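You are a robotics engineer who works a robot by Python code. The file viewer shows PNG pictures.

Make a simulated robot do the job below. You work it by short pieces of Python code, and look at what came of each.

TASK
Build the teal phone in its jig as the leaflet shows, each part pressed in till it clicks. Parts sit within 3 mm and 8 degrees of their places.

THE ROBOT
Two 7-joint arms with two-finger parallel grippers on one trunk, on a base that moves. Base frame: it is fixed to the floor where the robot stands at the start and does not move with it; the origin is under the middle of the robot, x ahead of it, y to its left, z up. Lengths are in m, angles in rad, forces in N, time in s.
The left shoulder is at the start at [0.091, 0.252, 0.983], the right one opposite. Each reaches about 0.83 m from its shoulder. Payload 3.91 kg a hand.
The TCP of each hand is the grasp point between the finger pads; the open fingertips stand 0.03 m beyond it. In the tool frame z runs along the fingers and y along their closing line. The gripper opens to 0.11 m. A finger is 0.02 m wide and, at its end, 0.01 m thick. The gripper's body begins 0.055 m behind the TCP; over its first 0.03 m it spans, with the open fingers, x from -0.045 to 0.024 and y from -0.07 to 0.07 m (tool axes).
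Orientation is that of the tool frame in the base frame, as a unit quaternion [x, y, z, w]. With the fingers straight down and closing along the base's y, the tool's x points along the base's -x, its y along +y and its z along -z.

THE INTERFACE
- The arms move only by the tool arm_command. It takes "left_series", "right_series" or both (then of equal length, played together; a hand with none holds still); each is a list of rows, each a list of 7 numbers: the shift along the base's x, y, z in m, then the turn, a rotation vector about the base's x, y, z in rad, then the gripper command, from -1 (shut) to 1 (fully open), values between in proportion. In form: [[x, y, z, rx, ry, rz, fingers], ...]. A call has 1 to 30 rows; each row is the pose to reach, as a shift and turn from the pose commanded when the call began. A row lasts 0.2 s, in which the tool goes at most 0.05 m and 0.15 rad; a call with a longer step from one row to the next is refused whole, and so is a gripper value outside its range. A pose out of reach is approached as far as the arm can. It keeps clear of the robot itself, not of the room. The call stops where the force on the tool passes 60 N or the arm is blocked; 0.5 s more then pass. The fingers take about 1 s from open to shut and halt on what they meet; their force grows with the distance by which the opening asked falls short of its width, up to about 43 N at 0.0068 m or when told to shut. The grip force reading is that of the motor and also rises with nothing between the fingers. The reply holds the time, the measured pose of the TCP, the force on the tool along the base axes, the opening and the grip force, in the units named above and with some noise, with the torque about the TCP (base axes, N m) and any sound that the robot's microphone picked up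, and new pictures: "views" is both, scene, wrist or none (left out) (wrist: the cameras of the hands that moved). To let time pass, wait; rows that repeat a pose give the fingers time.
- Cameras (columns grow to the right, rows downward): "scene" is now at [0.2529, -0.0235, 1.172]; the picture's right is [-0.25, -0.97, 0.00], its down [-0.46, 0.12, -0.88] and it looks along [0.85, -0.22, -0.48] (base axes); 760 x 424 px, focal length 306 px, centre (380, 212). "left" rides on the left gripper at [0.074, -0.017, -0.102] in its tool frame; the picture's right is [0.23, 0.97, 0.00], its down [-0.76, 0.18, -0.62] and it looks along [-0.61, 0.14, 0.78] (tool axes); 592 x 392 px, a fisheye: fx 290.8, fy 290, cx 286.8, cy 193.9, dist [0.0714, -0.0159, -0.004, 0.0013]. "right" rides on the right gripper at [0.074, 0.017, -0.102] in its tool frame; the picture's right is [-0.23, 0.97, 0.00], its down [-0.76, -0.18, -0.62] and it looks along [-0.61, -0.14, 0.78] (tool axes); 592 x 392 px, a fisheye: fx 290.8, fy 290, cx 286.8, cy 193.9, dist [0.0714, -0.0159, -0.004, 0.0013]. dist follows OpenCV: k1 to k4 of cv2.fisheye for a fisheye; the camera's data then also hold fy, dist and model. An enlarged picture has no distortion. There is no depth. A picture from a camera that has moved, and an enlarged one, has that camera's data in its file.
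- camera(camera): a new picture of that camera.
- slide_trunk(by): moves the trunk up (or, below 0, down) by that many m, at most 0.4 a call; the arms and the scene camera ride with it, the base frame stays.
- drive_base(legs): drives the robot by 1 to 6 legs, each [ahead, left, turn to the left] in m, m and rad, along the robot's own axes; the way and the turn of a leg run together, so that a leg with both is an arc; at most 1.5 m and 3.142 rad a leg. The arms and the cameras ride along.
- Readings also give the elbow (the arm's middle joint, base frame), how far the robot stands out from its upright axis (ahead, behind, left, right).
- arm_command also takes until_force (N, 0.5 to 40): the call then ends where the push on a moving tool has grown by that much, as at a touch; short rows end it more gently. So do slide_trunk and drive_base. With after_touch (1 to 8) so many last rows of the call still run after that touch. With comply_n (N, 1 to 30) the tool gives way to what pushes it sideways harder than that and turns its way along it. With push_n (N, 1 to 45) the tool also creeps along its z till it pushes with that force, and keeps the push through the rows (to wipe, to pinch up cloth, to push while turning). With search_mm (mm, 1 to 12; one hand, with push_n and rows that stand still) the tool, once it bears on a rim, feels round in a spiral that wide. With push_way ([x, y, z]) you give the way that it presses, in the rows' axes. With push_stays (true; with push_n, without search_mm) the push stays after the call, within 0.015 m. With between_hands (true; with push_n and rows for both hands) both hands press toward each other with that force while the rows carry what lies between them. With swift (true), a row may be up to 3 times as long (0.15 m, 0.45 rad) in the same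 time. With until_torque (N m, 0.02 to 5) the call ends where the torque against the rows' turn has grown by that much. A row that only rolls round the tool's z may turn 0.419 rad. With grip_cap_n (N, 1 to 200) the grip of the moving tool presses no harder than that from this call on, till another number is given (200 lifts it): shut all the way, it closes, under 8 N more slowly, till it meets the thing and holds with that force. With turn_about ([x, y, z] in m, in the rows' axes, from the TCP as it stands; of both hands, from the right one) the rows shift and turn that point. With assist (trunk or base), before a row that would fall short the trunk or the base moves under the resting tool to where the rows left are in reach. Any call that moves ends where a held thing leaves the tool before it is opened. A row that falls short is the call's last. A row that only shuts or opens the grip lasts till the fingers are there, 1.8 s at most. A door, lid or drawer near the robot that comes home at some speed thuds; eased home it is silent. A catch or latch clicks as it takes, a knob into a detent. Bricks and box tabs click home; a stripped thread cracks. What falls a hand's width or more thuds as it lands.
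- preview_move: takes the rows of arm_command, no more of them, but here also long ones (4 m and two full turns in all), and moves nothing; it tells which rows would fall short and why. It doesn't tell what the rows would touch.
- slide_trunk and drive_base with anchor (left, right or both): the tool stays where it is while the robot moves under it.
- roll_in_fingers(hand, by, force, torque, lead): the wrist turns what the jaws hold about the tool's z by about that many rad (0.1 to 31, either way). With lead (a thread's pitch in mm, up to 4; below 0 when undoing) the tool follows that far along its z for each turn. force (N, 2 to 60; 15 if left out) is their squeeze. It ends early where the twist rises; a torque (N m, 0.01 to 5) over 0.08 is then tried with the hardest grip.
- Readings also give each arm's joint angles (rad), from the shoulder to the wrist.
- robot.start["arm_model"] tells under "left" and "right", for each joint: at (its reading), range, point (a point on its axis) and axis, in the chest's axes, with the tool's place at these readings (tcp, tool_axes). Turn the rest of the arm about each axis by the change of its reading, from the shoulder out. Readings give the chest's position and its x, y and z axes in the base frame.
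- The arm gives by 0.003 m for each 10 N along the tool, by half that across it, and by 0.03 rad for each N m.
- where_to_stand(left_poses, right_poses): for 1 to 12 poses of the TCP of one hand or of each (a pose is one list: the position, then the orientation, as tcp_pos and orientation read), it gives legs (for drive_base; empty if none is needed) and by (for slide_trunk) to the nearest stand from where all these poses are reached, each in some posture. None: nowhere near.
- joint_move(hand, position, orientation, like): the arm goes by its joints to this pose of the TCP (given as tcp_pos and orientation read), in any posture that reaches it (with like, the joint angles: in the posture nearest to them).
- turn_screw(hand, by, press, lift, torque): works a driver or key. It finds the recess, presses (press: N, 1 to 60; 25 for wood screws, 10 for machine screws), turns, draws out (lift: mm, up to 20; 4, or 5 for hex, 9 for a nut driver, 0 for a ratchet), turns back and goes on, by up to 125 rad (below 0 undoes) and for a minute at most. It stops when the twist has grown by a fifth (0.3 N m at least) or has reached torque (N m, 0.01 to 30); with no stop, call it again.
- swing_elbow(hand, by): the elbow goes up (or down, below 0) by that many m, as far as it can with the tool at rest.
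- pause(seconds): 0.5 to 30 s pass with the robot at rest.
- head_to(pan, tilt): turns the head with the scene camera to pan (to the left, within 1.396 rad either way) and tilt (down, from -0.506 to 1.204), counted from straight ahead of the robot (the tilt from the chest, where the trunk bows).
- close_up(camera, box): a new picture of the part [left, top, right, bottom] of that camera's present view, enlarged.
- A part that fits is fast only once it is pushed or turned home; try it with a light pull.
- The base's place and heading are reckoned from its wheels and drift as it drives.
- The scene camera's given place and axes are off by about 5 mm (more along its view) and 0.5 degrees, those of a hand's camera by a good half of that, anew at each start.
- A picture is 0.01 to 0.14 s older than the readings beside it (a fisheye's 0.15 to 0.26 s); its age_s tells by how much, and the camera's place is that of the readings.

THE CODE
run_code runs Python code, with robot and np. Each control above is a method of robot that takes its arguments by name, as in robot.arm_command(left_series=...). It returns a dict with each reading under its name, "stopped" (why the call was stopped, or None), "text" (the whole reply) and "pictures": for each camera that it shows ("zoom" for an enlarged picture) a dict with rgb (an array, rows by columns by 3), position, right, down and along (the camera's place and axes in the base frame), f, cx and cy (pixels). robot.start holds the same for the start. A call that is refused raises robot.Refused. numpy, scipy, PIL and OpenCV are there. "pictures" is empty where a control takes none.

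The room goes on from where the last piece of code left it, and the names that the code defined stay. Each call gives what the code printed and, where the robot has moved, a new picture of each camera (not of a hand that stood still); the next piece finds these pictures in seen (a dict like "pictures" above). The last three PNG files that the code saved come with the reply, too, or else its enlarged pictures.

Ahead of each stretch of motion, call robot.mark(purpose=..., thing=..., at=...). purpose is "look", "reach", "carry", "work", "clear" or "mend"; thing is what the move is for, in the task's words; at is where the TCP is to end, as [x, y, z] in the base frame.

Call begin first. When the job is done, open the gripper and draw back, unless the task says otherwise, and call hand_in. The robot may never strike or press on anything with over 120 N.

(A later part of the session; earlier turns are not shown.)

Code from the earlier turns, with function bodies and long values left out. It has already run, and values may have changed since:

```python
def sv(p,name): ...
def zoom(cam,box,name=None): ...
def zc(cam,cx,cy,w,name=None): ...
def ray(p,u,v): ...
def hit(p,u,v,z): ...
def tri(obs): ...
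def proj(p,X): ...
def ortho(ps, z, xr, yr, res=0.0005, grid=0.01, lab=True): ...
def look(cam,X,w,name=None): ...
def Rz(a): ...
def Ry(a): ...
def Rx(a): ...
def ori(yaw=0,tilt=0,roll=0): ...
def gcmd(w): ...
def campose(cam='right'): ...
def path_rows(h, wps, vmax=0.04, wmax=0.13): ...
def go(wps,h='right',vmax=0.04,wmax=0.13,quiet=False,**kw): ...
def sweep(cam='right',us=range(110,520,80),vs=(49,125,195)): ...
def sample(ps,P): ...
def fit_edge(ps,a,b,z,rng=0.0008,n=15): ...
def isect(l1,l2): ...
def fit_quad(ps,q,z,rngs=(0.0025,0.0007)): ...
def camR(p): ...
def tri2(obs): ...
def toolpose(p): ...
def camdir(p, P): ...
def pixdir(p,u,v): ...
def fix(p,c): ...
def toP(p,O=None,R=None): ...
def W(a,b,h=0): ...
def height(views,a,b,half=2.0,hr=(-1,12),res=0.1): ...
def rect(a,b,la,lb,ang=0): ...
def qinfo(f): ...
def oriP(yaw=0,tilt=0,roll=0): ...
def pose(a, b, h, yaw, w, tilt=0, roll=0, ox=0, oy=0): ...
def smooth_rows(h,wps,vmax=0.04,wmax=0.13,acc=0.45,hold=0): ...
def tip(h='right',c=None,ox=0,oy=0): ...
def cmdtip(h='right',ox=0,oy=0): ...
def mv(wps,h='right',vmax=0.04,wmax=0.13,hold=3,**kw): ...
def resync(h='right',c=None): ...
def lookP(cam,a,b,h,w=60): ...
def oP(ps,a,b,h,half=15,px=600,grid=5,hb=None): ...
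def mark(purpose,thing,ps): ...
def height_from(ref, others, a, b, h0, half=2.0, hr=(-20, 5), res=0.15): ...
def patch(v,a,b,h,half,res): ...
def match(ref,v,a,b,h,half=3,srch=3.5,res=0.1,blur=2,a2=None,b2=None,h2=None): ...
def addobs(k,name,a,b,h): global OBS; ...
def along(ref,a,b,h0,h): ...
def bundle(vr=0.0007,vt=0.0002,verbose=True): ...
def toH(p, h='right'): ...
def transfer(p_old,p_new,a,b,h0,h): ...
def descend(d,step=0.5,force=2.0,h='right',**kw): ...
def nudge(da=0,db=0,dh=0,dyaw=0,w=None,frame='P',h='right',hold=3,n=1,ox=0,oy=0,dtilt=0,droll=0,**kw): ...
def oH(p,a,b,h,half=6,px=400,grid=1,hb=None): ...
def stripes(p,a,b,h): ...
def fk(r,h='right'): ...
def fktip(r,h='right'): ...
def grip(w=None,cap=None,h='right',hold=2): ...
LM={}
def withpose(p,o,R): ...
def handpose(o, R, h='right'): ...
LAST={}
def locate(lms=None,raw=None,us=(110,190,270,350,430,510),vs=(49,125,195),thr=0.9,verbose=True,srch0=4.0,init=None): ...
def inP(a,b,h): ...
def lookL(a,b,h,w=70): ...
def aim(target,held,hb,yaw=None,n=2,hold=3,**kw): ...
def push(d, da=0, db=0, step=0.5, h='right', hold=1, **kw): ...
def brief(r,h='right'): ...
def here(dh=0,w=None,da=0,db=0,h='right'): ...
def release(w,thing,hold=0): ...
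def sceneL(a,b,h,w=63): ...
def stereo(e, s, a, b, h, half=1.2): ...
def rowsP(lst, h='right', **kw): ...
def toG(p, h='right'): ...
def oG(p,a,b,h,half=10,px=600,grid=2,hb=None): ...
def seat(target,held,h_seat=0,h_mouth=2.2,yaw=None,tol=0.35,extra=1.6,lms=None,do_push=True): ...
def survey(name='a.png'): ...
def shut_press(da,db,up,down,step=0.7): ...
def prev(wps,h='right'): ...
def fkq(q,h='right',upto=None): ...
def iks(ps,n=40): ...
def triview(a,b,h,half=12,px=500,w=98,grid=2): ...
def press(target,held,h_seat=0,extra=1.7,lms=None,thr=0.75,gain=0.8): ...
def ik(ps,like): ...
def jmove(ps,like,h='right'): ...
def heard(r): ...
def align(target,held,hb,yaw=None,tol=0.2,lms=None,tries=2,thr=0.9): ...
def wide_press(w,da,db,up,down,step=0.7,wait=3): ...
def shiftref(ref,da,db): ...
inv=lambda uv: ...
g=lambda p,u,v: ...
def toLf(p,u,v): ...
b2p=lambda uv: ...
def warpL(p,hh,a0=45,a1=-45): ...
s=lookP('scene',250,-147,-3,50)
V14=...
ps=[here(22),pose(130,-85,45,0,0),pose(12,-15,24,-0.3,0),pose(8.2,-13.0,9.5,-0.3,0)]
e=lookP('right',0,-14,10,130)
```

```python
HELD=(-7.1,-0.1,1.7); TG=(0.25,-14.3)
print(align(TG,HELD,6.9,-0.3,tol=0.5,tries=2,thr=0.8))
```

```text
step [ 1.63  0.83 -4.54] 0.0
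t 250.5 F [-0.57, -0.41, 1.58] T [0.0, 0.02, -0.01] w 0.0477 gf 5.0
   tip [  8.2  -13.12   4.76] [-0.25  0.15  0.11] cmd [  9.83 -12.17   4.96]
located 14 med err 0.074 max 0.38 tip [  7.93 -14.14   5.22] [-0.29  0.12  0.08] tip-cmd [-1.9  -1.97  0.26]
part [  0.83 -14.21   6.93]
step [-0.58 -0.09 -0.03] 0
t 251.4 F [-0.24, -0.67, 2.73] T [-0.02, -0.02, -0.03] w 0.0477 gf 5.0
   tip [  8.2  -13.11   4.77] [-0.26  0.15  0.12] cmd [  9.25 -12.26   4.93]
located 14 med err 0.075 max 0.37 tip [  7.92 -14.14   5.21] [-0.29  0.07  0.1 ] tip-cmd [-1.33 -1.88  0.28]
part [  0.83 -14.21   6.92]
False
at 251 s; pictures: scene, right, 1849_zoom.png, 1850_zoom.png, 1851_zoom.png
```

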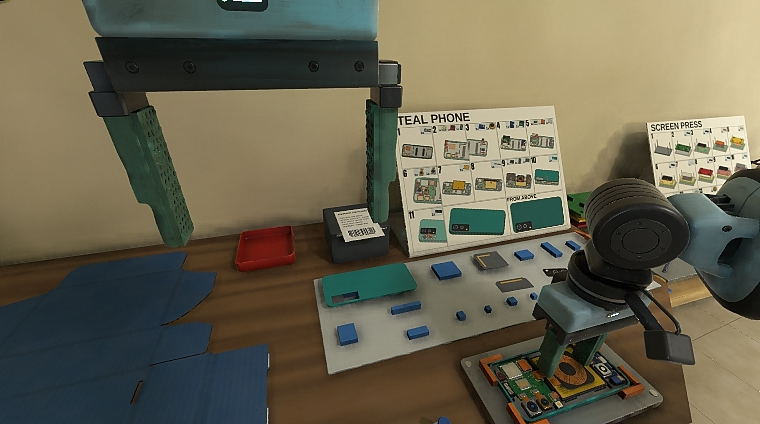

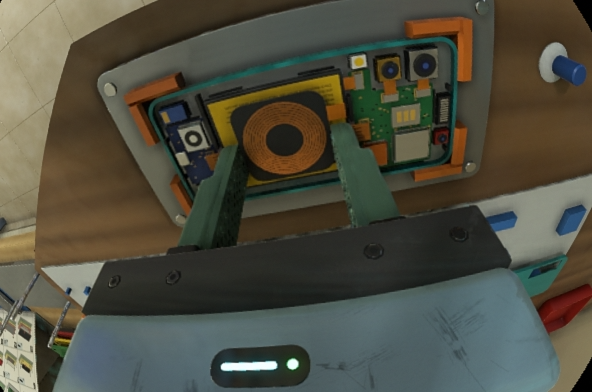

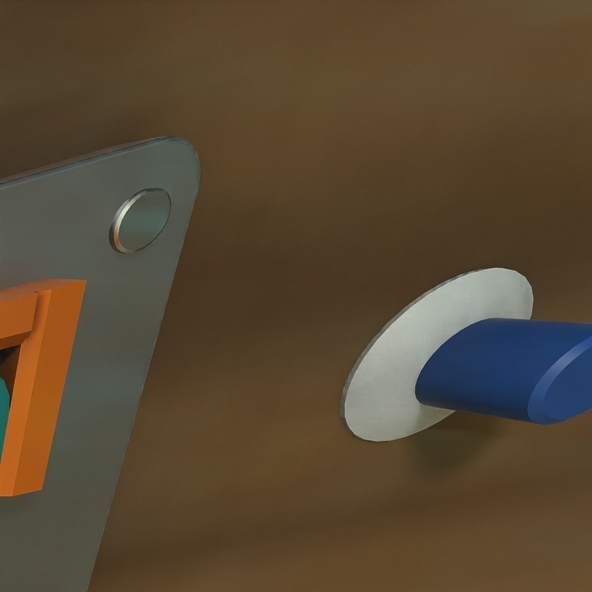

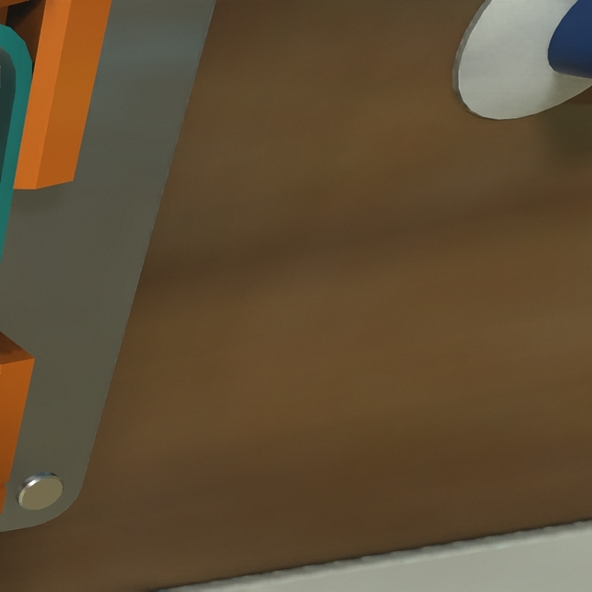

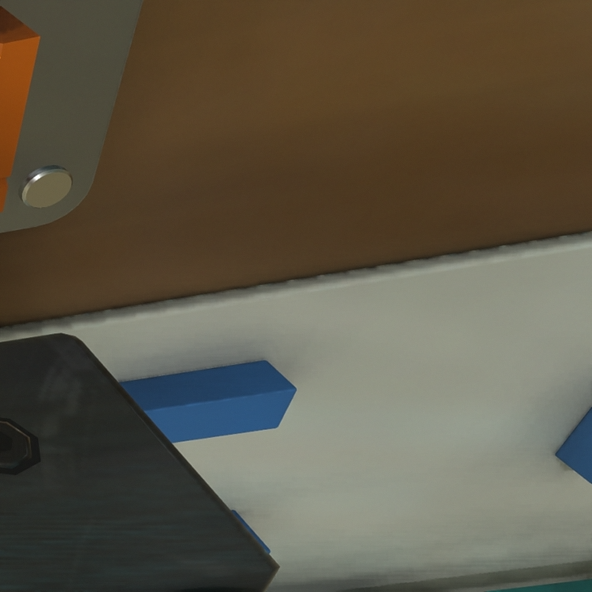

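```python
mark('clear','charging coil',here(1))
r=rowsP([(0,0,0.8,None),(0,0,0.8,None),(0,0,0.8,52),(0,0,0.8,52),(0,0,0.8,52)])
cur=locate(thr=0.8,raw=sweep()); s=sceneL(0,-14,6,110)
sv(np.hstack([oP(cur,0,-14,6.6,36,720,5),oP(s,0,-14,6.6,36,720,5)]),'a.png')
```

```text
t 252.8 F [-0.16, 0.08, 0.21] T [0.0, -0.02, -0.02] w 0.0531 gf 0.0
   fk [  7.37 -13.1    5.82] [-0.39  0.14  0.06] cmd [  9.25 -12.26   5.73]
located 11 med err 0.066 max 0.44 tip [  7.72 -13.61   5.1 ] [-0.4   0.19 -0.37] tip-cmd [-1.53 -1.35 -0.63]
scene not matched
at 253 s; pictures: scene, right, a.png
```

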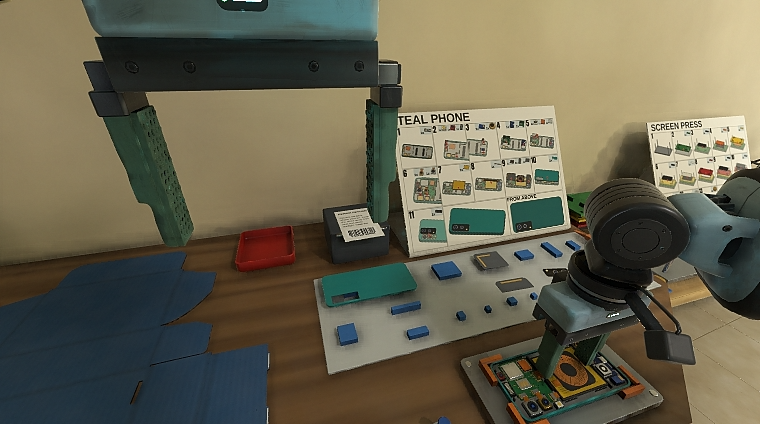

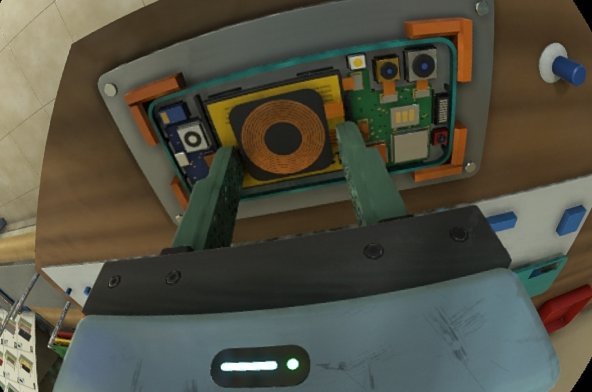

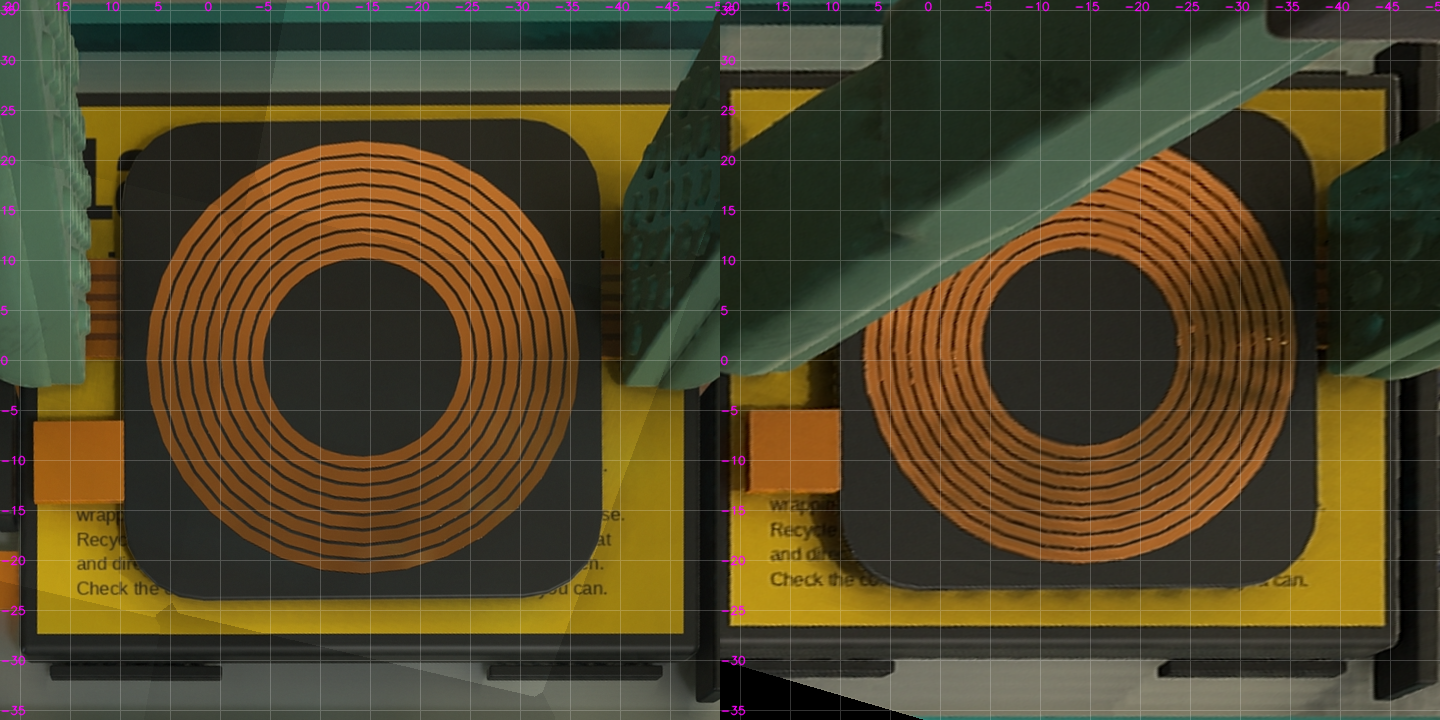

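```python
mark('work','charging coil',here(-2,da=-4))
r=wide_press(20,-4,0,3.8,1.9,step=0.8,wait=3); print(heard(r))
s=lookP('scene',0,-14,5,130); sv(s['rgb'],'a.png')
s=lookP('scene',240,-63,-3.3,63); sv(np.hstack([oP(V14['top'],240,-63,-3.3,40,600,5),oP(s,240,-63,-3.3,40,600,5)]),'b.png')
```

```text
t 258.3 F [0.09, -0.55, 7.66] T [-0.05, 0.04, 0.01] w 0.019 gf 0.0
   > heard: snap
   fk [  3.15 -12.27   6.53] [-0.36  0.05  0.03] cmd [  5.25 -12.26   3.83]
True
at 258 s; pictures: scene, right, a.png, b.png
```

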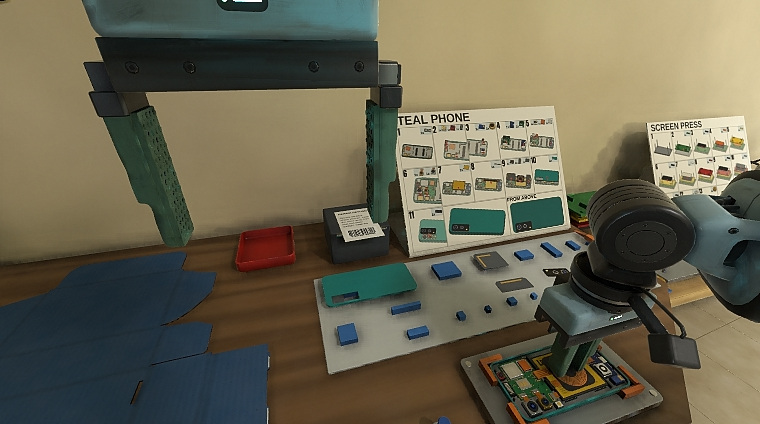

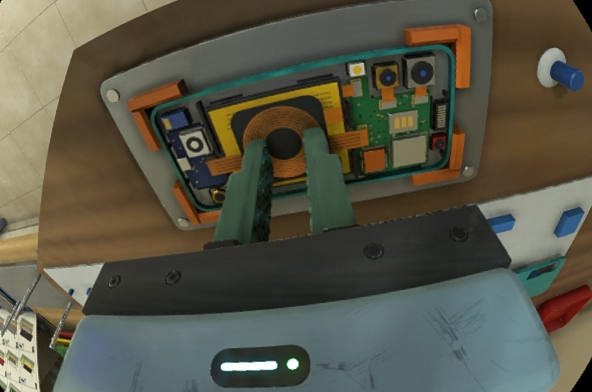

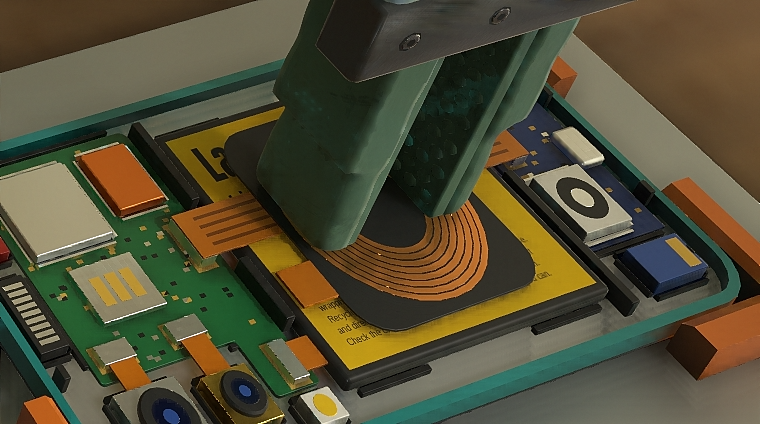

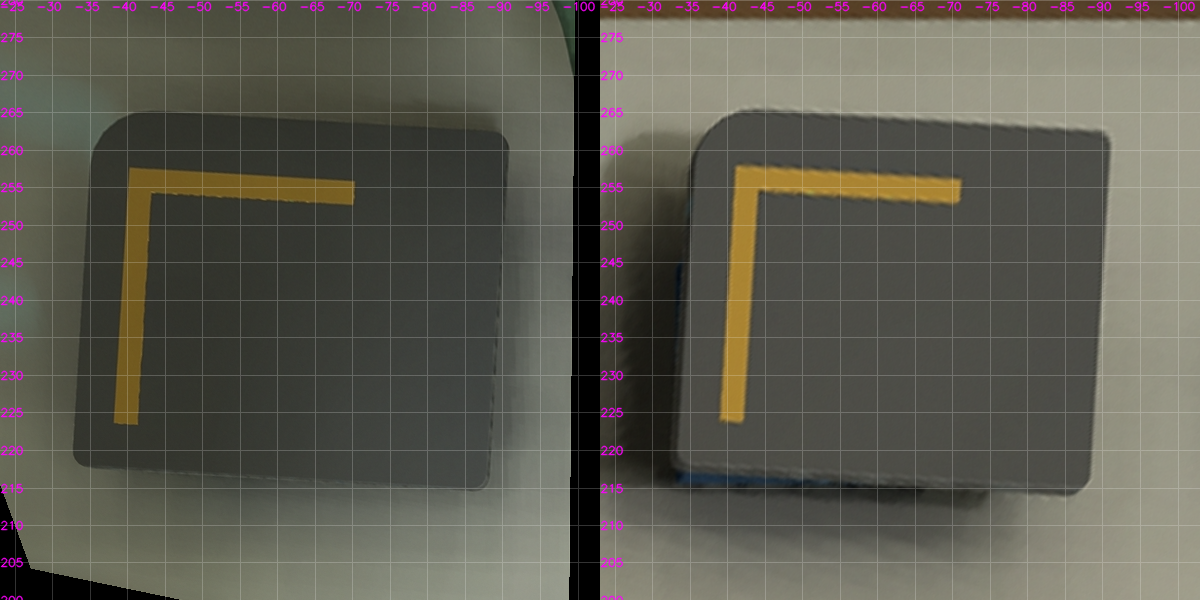

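```python
ps=[here(22,30,da=4),pose(130,-40,40,-2,63),pose(231,-61.5,18,-3.3,63),pose(235.5,-62,4.5,-3.3,63)]
print(prev(ps))
mark('reach','top antenna cover',ps[-1]); r=mv(ps)
e,sH,lH=triview(5,0,-7,38,500,130,5)
```

```text
every row is in reach
t 261.0 F [0.19, -0.23, -0.02] T [-0.01, 0.02, 0.0] w 0.0628 gf 0.0
   tip [236.35 -64.17   3.87] [-2.93  0.19  0.29] cmd [235.5 -62.    4.5]
slope [ 0.567 -0.122] slope [ 1.145 -0.912] slope [ 0.794 -0.834]
at 261 s; pictures: scene, right, a.png
```

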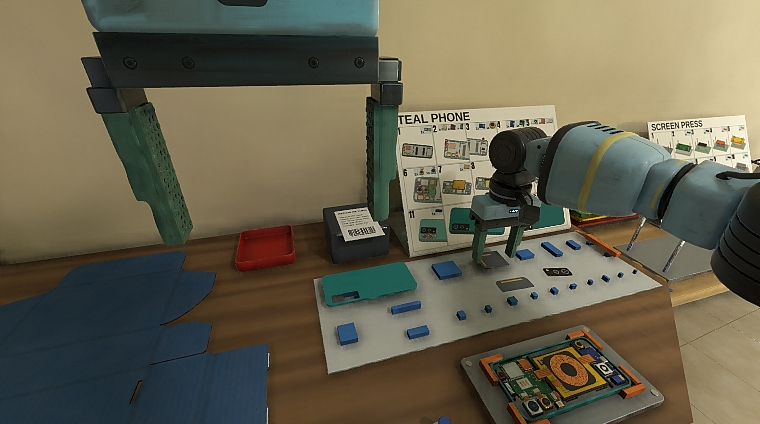

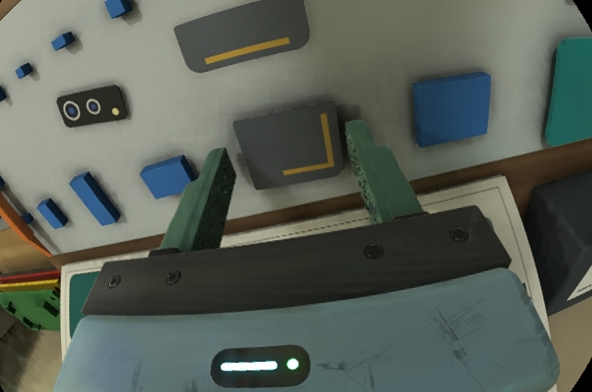

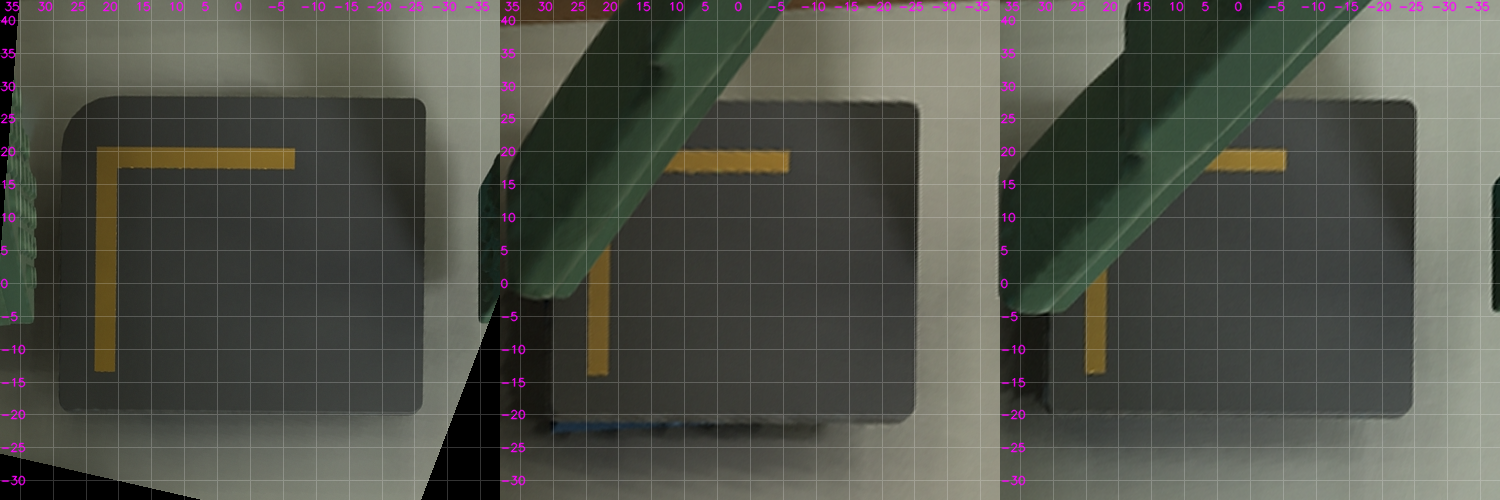

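```python
r=nudge(-0.5,1.1,-8.4,dyaw=-0.4,frame='H',n=2)
e,sH,lH=triview(5,0,1.5,38,500,130,5)
```

```text
t 262.1 F [0.26, 0.07, 0.35] T [0.01, 0.02, 0.0] w 0.0628 gf 0.0
   tip [234.14 -61.24  -5.29] [-3.44  0.18  0.15] cmd [235.06 -60.87  -3.9 ]
slope [ 0.603 -0.129] slope [ 1.142 -0.888] slope [ 0.793 -0.815]
at 262 s; pictures: scene, right, a.png
```

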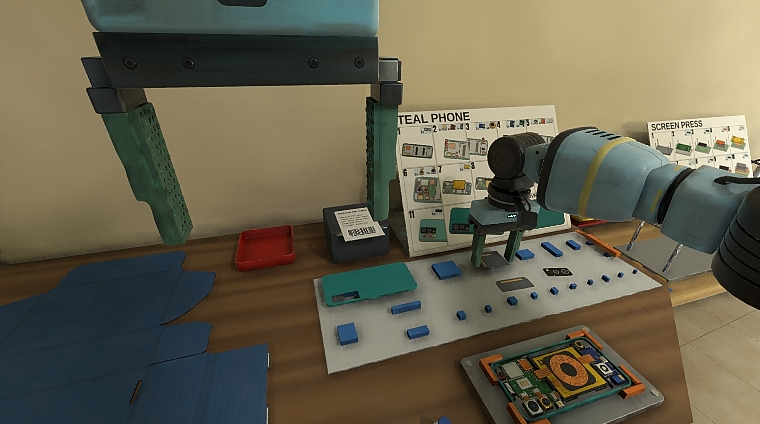

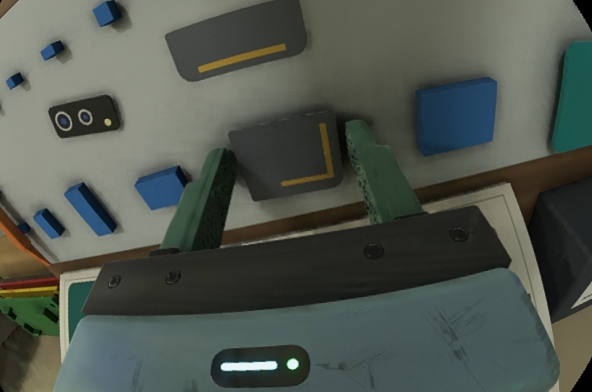

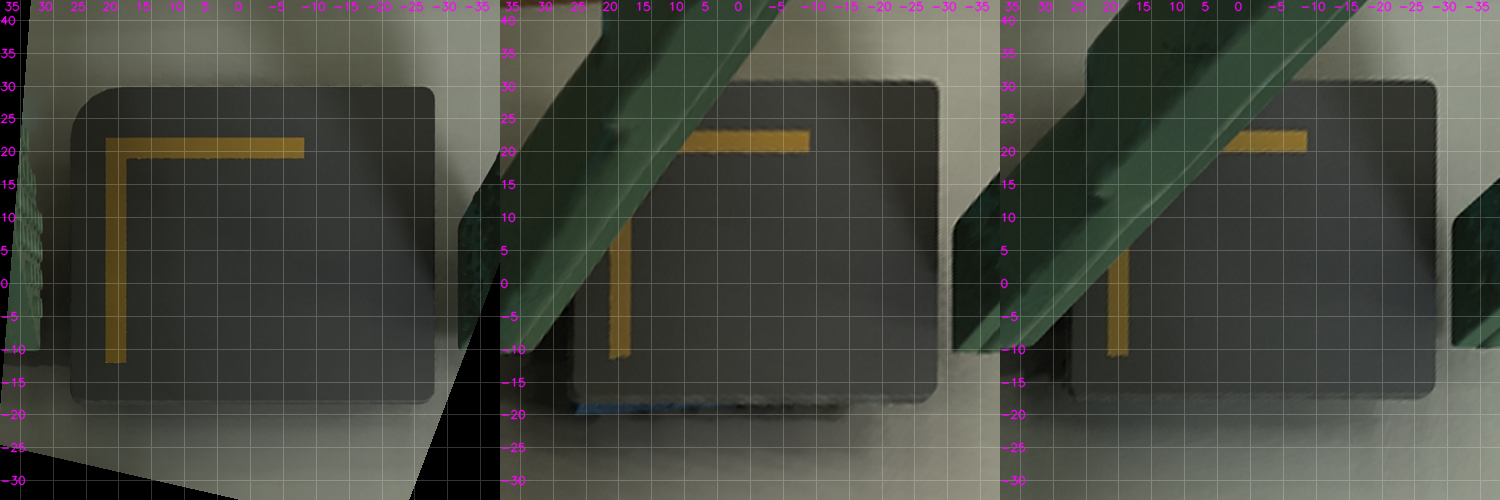

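```python
r=grip(None,6)
assert abs(r['right_opening']-0.055)<0.003 if 'right_opening' in r else True
e0=lookP('right',240,-62,-3,150)
V15=dict(bot=lookP('right',174,-68,-12.2,170),glass=lookP('right',177,-175,-11.6,98))
sv(oH(e0,5,0,2.3,38,760,5),'a.png'); print([k for k in r if 'open' in k])
```

```text
t 263.9 F [0.09, -0.08, 0.03] T [0.01, 0.01, -0.01] w 0.0551 gf 7.2
[]
at 264 s; pictures: scene, right, a.png
```

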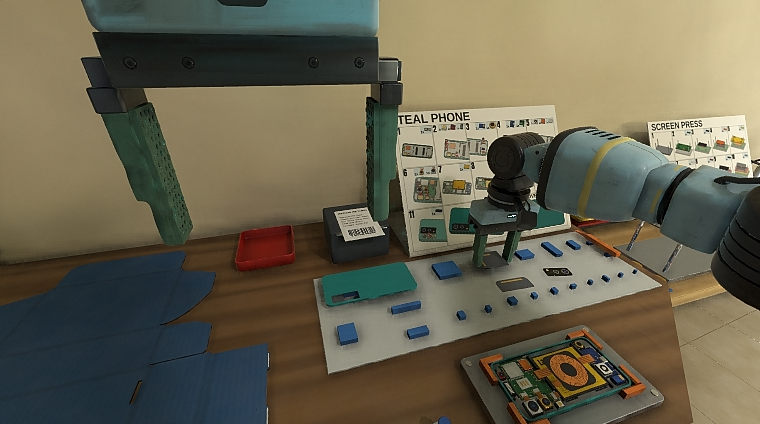

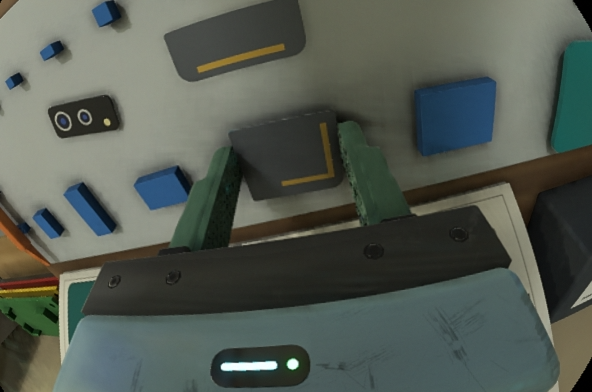

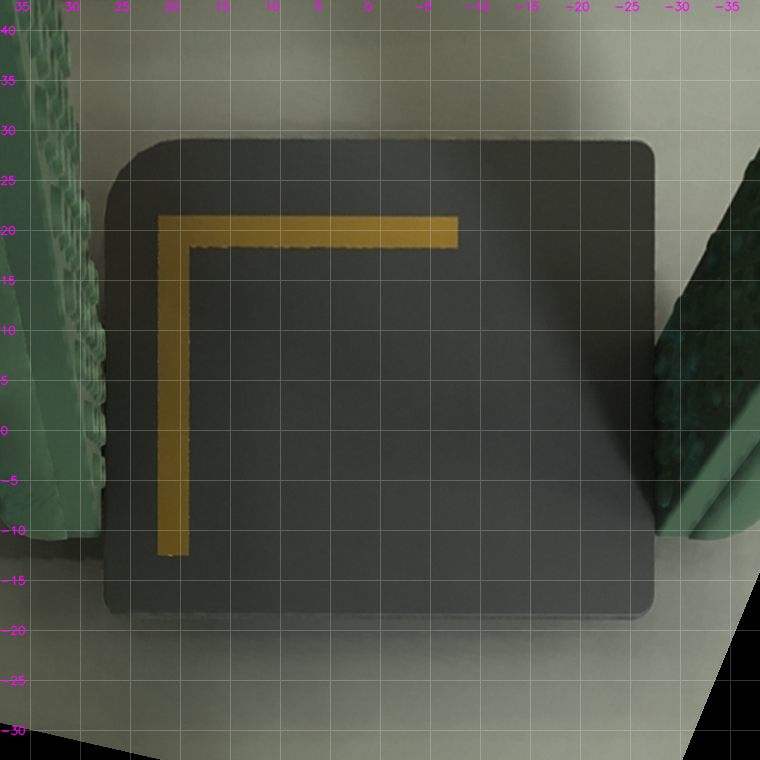

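```python
ps=[here(22),pose(125,-8,45,-1,0),pose(10,48,24,0.15,0),pose(5.8,50.4,10,0.15,0)]
mark('carry','top antenna cover',ps[-1]); r=mv(ps)
cur=locate(thr=0.8,raw=sweep()); print(LAST['used'])
e=lookP('right',9,49,12,150); sv(oH(e,5,0,2.3,38,760,5),'a.png'); sv(oP(cur,0,-14,5.5,36,720,5),'b.png')
```

```text
t 266.8 F [-0.06, -0.05, -0.34] T [0.02, 0.01, 0.04] w 0.0551 gf 7.0
   tip [ 5.52 49.25 10.65] [ 0.23  0.03 -0.  ] cmd [ 5.8 50.4 10. ]
located 9 med err 0.065 max 0.37 tip [ 4.47 48.46  9.92] [ 0.14 -0.56 -0.34] tip-cmd [-1.33 -1.94 -0.08]
{'pin3': np.float64(0.06), 'jk0': np.float64(0.03), 'jk1': np.float64(0.06), 'fl': np.float64(0.08), 'oe0': np.float64(0.37), 'oe1': np.float64(0.03), 'spk': np.float64(0.08), 'lab0': np.float64(0.12), 'lab1': np.float64(0.02)}
at 267 s; pictures: scene, right, a.png, b.png
```

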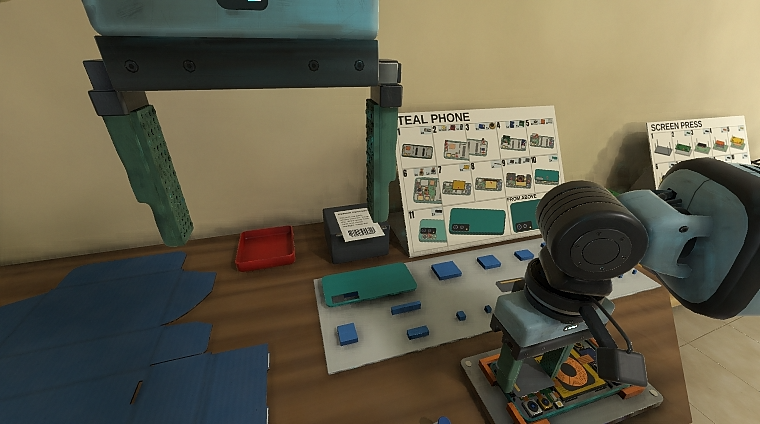

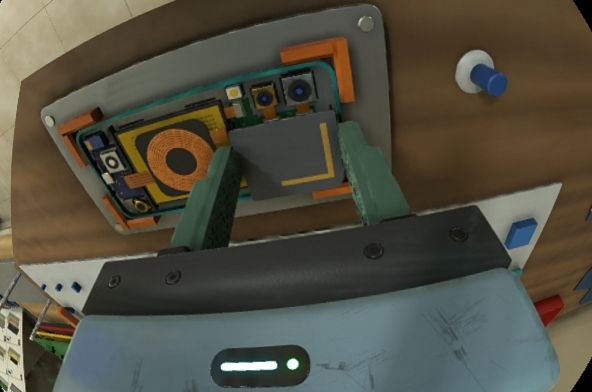

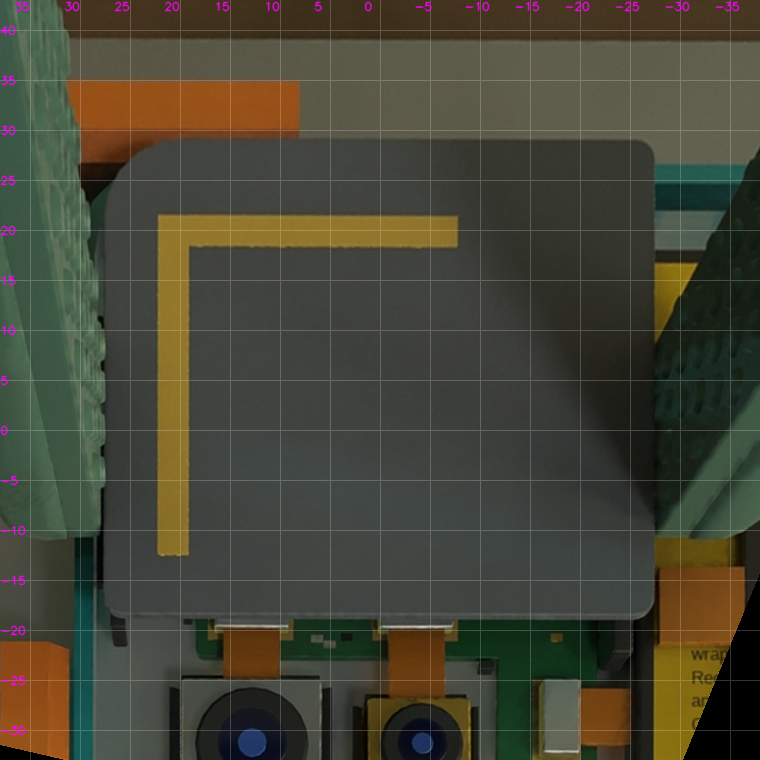

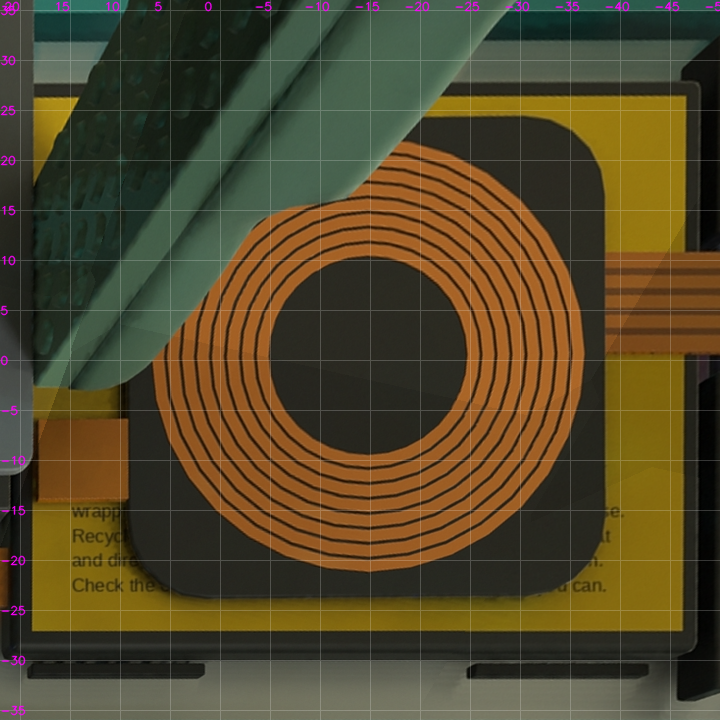

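```python
HELD=(5.4,0,1.4); TG=(9.4,48.9)
print(align(TG,HELD,7.6,0.15,tol=0.55,tries=2,thr=0.8))
s=lookP('scene',9,49,6,110); sv(s['rgb'],'a.png')
```

```text
step [-0.46  0.41 -3.77] 0.01
t 267.9 F [-0.37, -0.15, 0.42] T [0.02, 0.03, -0.01] w 0.0551 gf 7.2
   tip [ 6.01 50.34  7.24] [ 0.31  0.07 -0.13] cmd [ 5.34 50.81  6.23]
located 9 med err 0.042 max 0.39 tip [ 4.95 49.03  6.08] [ 0.11 -0.45 -0.38] tip-cmd [-0.39 -1.78 -0.15]
part [10.34 49.04  7.52]
step [-0.94 -0.14  0.08] 0
t 268.8 F [0.25, -0.49, -0.15] T [0.0, 0.02, -0.02] w 0.0551 gf 7.3
   tip [ 5.65 49.54  6.13] [ 0.29 -0.01 -0.08] cmd [ 4.41 50.67  6.31]
located 10 med err 0.074 max 0.34 tip [ 4.04 49.2   6.11] [ 0.12 -0.38 -0.28] tip-cmd [-0.37 -1.47 -0.2 ]
part [ 9.43 49.22  7.55]
True
at 269 s; pictures: scene, right, a.png
```

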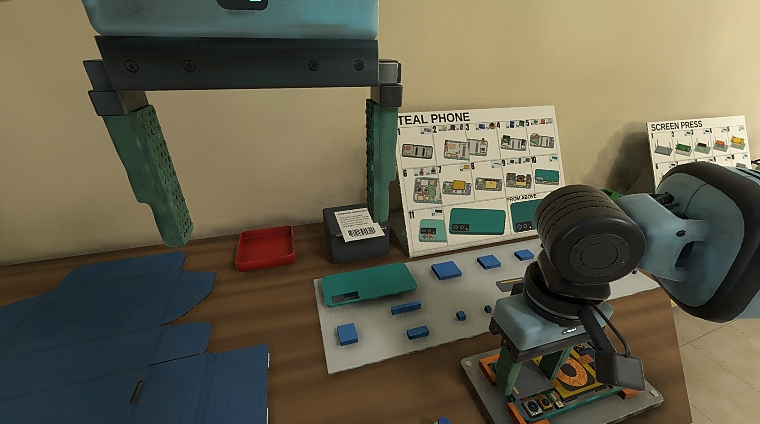

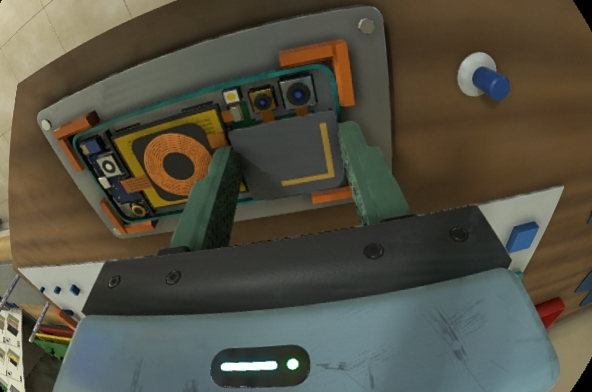

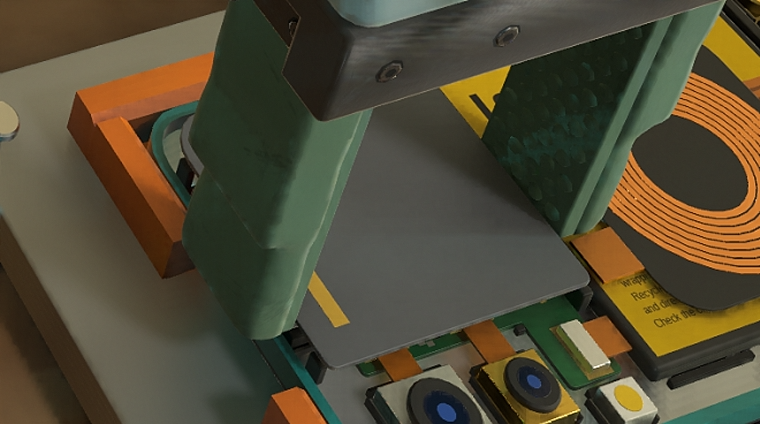

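```python
r=release(59,'top antenna cover',hold=2)
cur=locate(thr=0.8,raw=sweep()); sv(oP(cur,9,49,7.5,38,760,5),'a.png')
```

```text
t 269.6 F [0.14, -0.11, -0.04] T [0.01, -0.03, -0.01] w 0.0591 gf 0.2
located 10 med err 0.08 max 0.33 tip [ 4.02 49.21  6.16] [ 0.13 -0.39 -0.25] tip-cmd [-0.39 -1.46 -0.15]
at 270 s; pictures: scene, right, a.png
```

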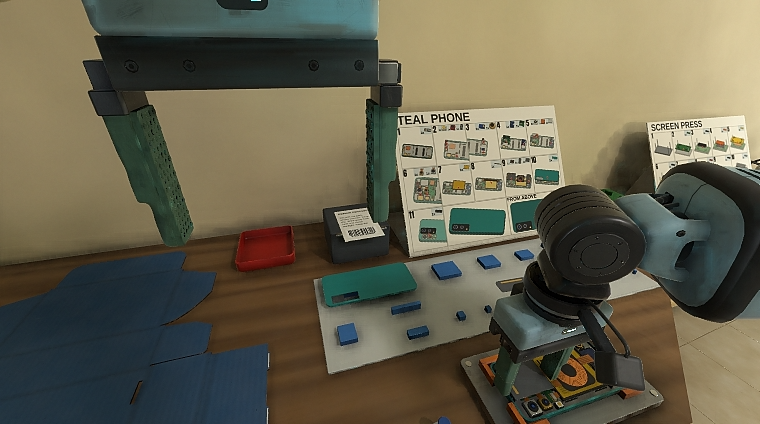

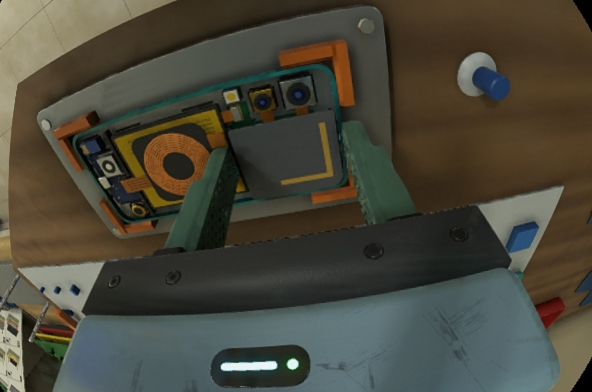

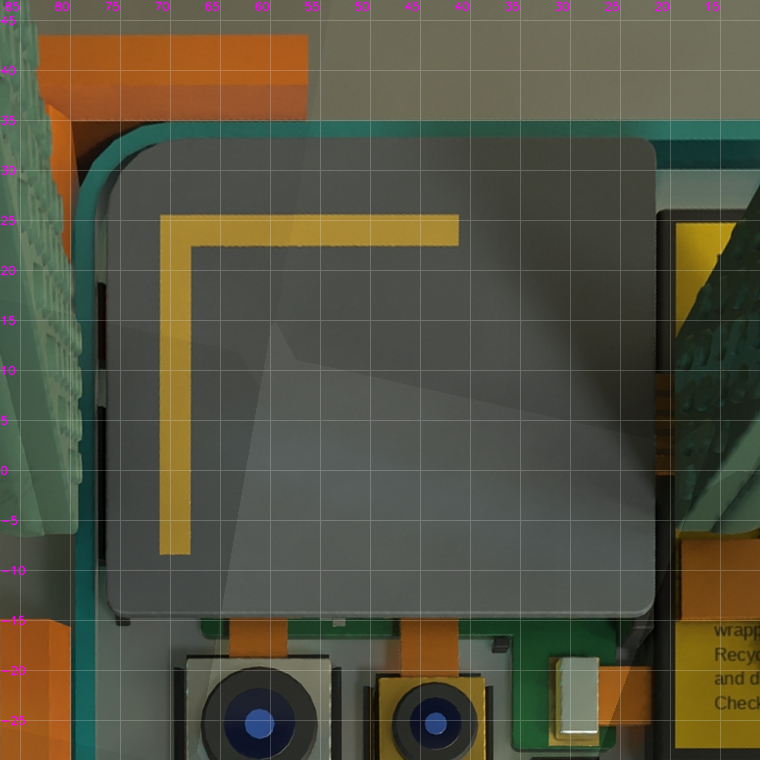

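```python
mark('work','top antenna cover',here(-2,da=4))
r=wide_press(24,4.5,0,3.8,1.9,step=0.8,wait=3); print(heard(r))
s=lookP('scene',9,49,6,110); sv(s['rgb'],'a.png')
s=lookP('left',174,-68,-12.2,63); sv(np.hstack([oP(V15['bot'],174,-68,-12.2,40,600,5),oP(s,174,-68,-12.2,40,600,5)]),'b.png')
for p in (V15['bot'],s):
    q=fit_quad(p,rect(173.5,-68.4,28,66,-3.4),-0.0122); print(None if q is None else qinfo(q))
```

```text
t 275.2 F [-0.98, -1.11, 7.36] T [-0.03, 0.04, -0.01] w 0.0251 gf 0.0
   > heard: snap
   fk [ 8.55 50.63  6.88] [ 0.12 -0.09 -0.16] cmd [ 8.91 50.67  4.41]
True
(array([173.63, -68.8 ]), array([64.96, 28.52, 66.88, 27.77]), -3.5)
(array([174.09, -68.32]), array([66.37, 28.32, 66.5 , 28.38]), -3.26)
at 275 s; pictures: scene, right, a.png, b.png
```

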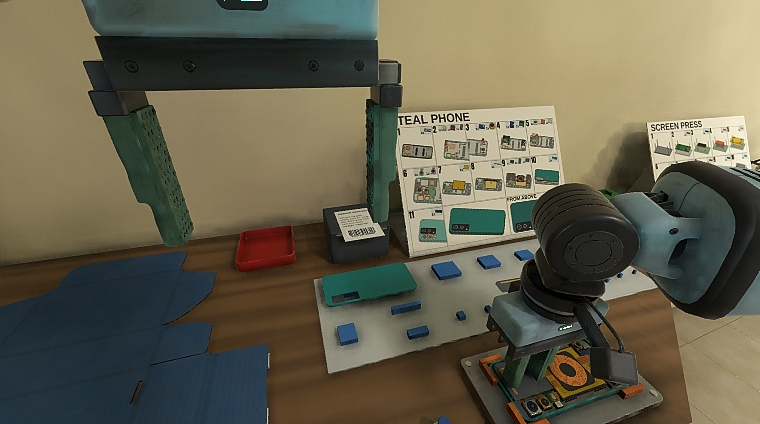

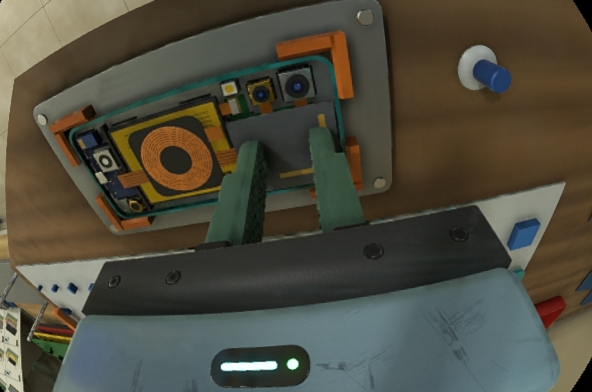

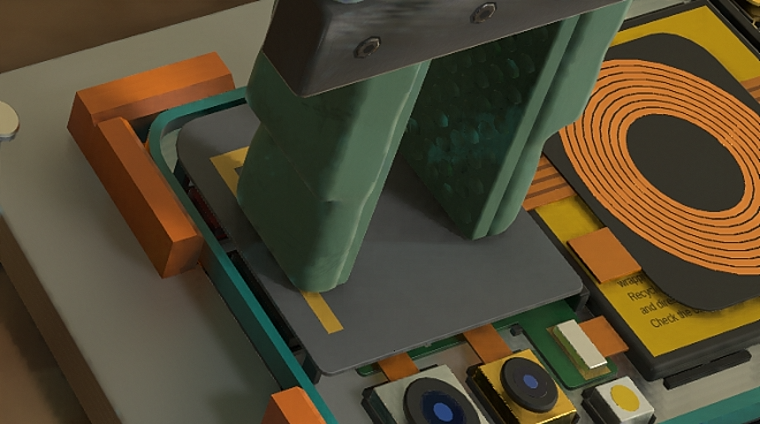

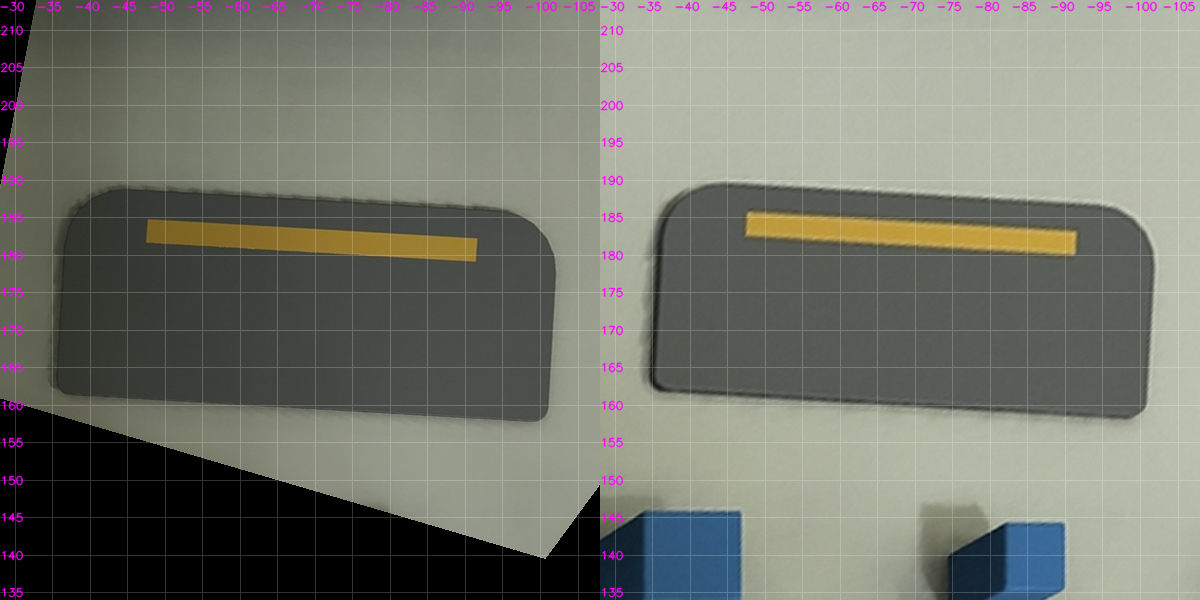

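```python
ps=[here(22,28,da=4),pose(95,-15,42,45,36),pose(170,-67,14,84,36),pose(173.8,-68.8,-6,86.7,36)]
print(prev(ps))
mark('reach','bottom antenna cover',ps[-1]); r=mv(ps)
e,sH,lH=triview(0,0,-5.5,38,500,150,5)
```

```text
every row is in reach
t 279.3 F [-0.05, -0.37, -0.14] T [-0.01, 0.02, -0.01] w 0.0368 gf 0.1
   tip [174.32 -69.48  -6.85] [86.83 -0.   -0.19] cmd [173.8 -68.8  -6. ]
slope [ 0.538 -0.123] slope [-0.89  -0.927] slope [-0.822 -0.609]
at 279 s; pictures: scene, right, a.png
```

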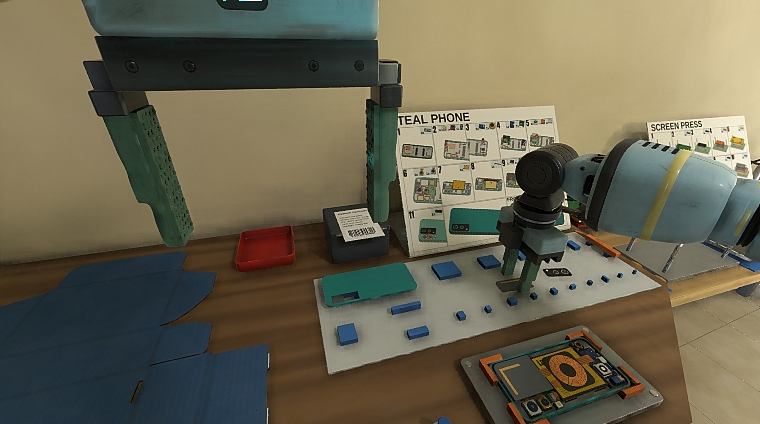

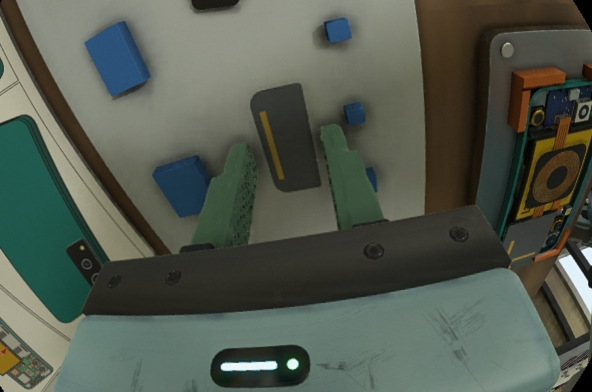

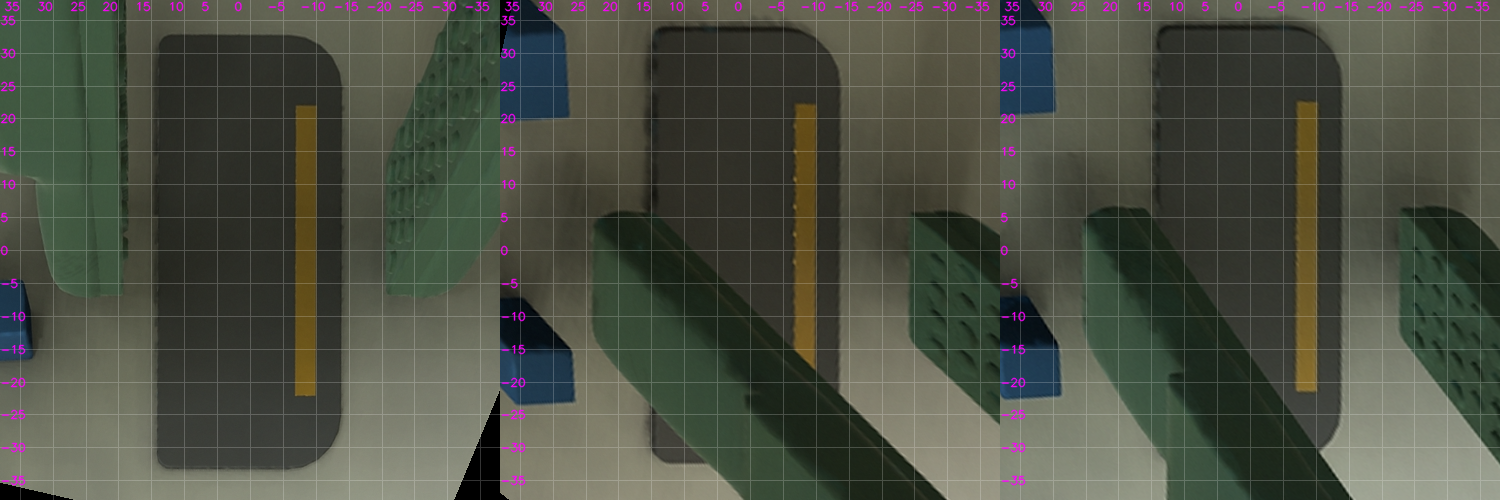

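```python
r=descend(8.0,0.8,1.5)
e,sH,lH=triview(0,0,0.9,25,500,150,5)
```

```text
t 281.9 F [0.2, -0.1, 0.2] T [0.0, 0.02, 0.01] w 0.0368 gf 0.1
   > stopped in row 10 (right hand): the force on the tool changed by as much as was asked; the commanded pose now lies on the row's line, as far along as the tool got
   tip [173.21 -69.46 -12.55] [86.77 -0.03 -0.03] cmd [173.8 -68.8 -14. ]
slope [ 0.563 -0.129] slope [-0.894 -0.933] slope [-0.825 -0.612]
at 282 s; pictures: scene, right, a.png
```

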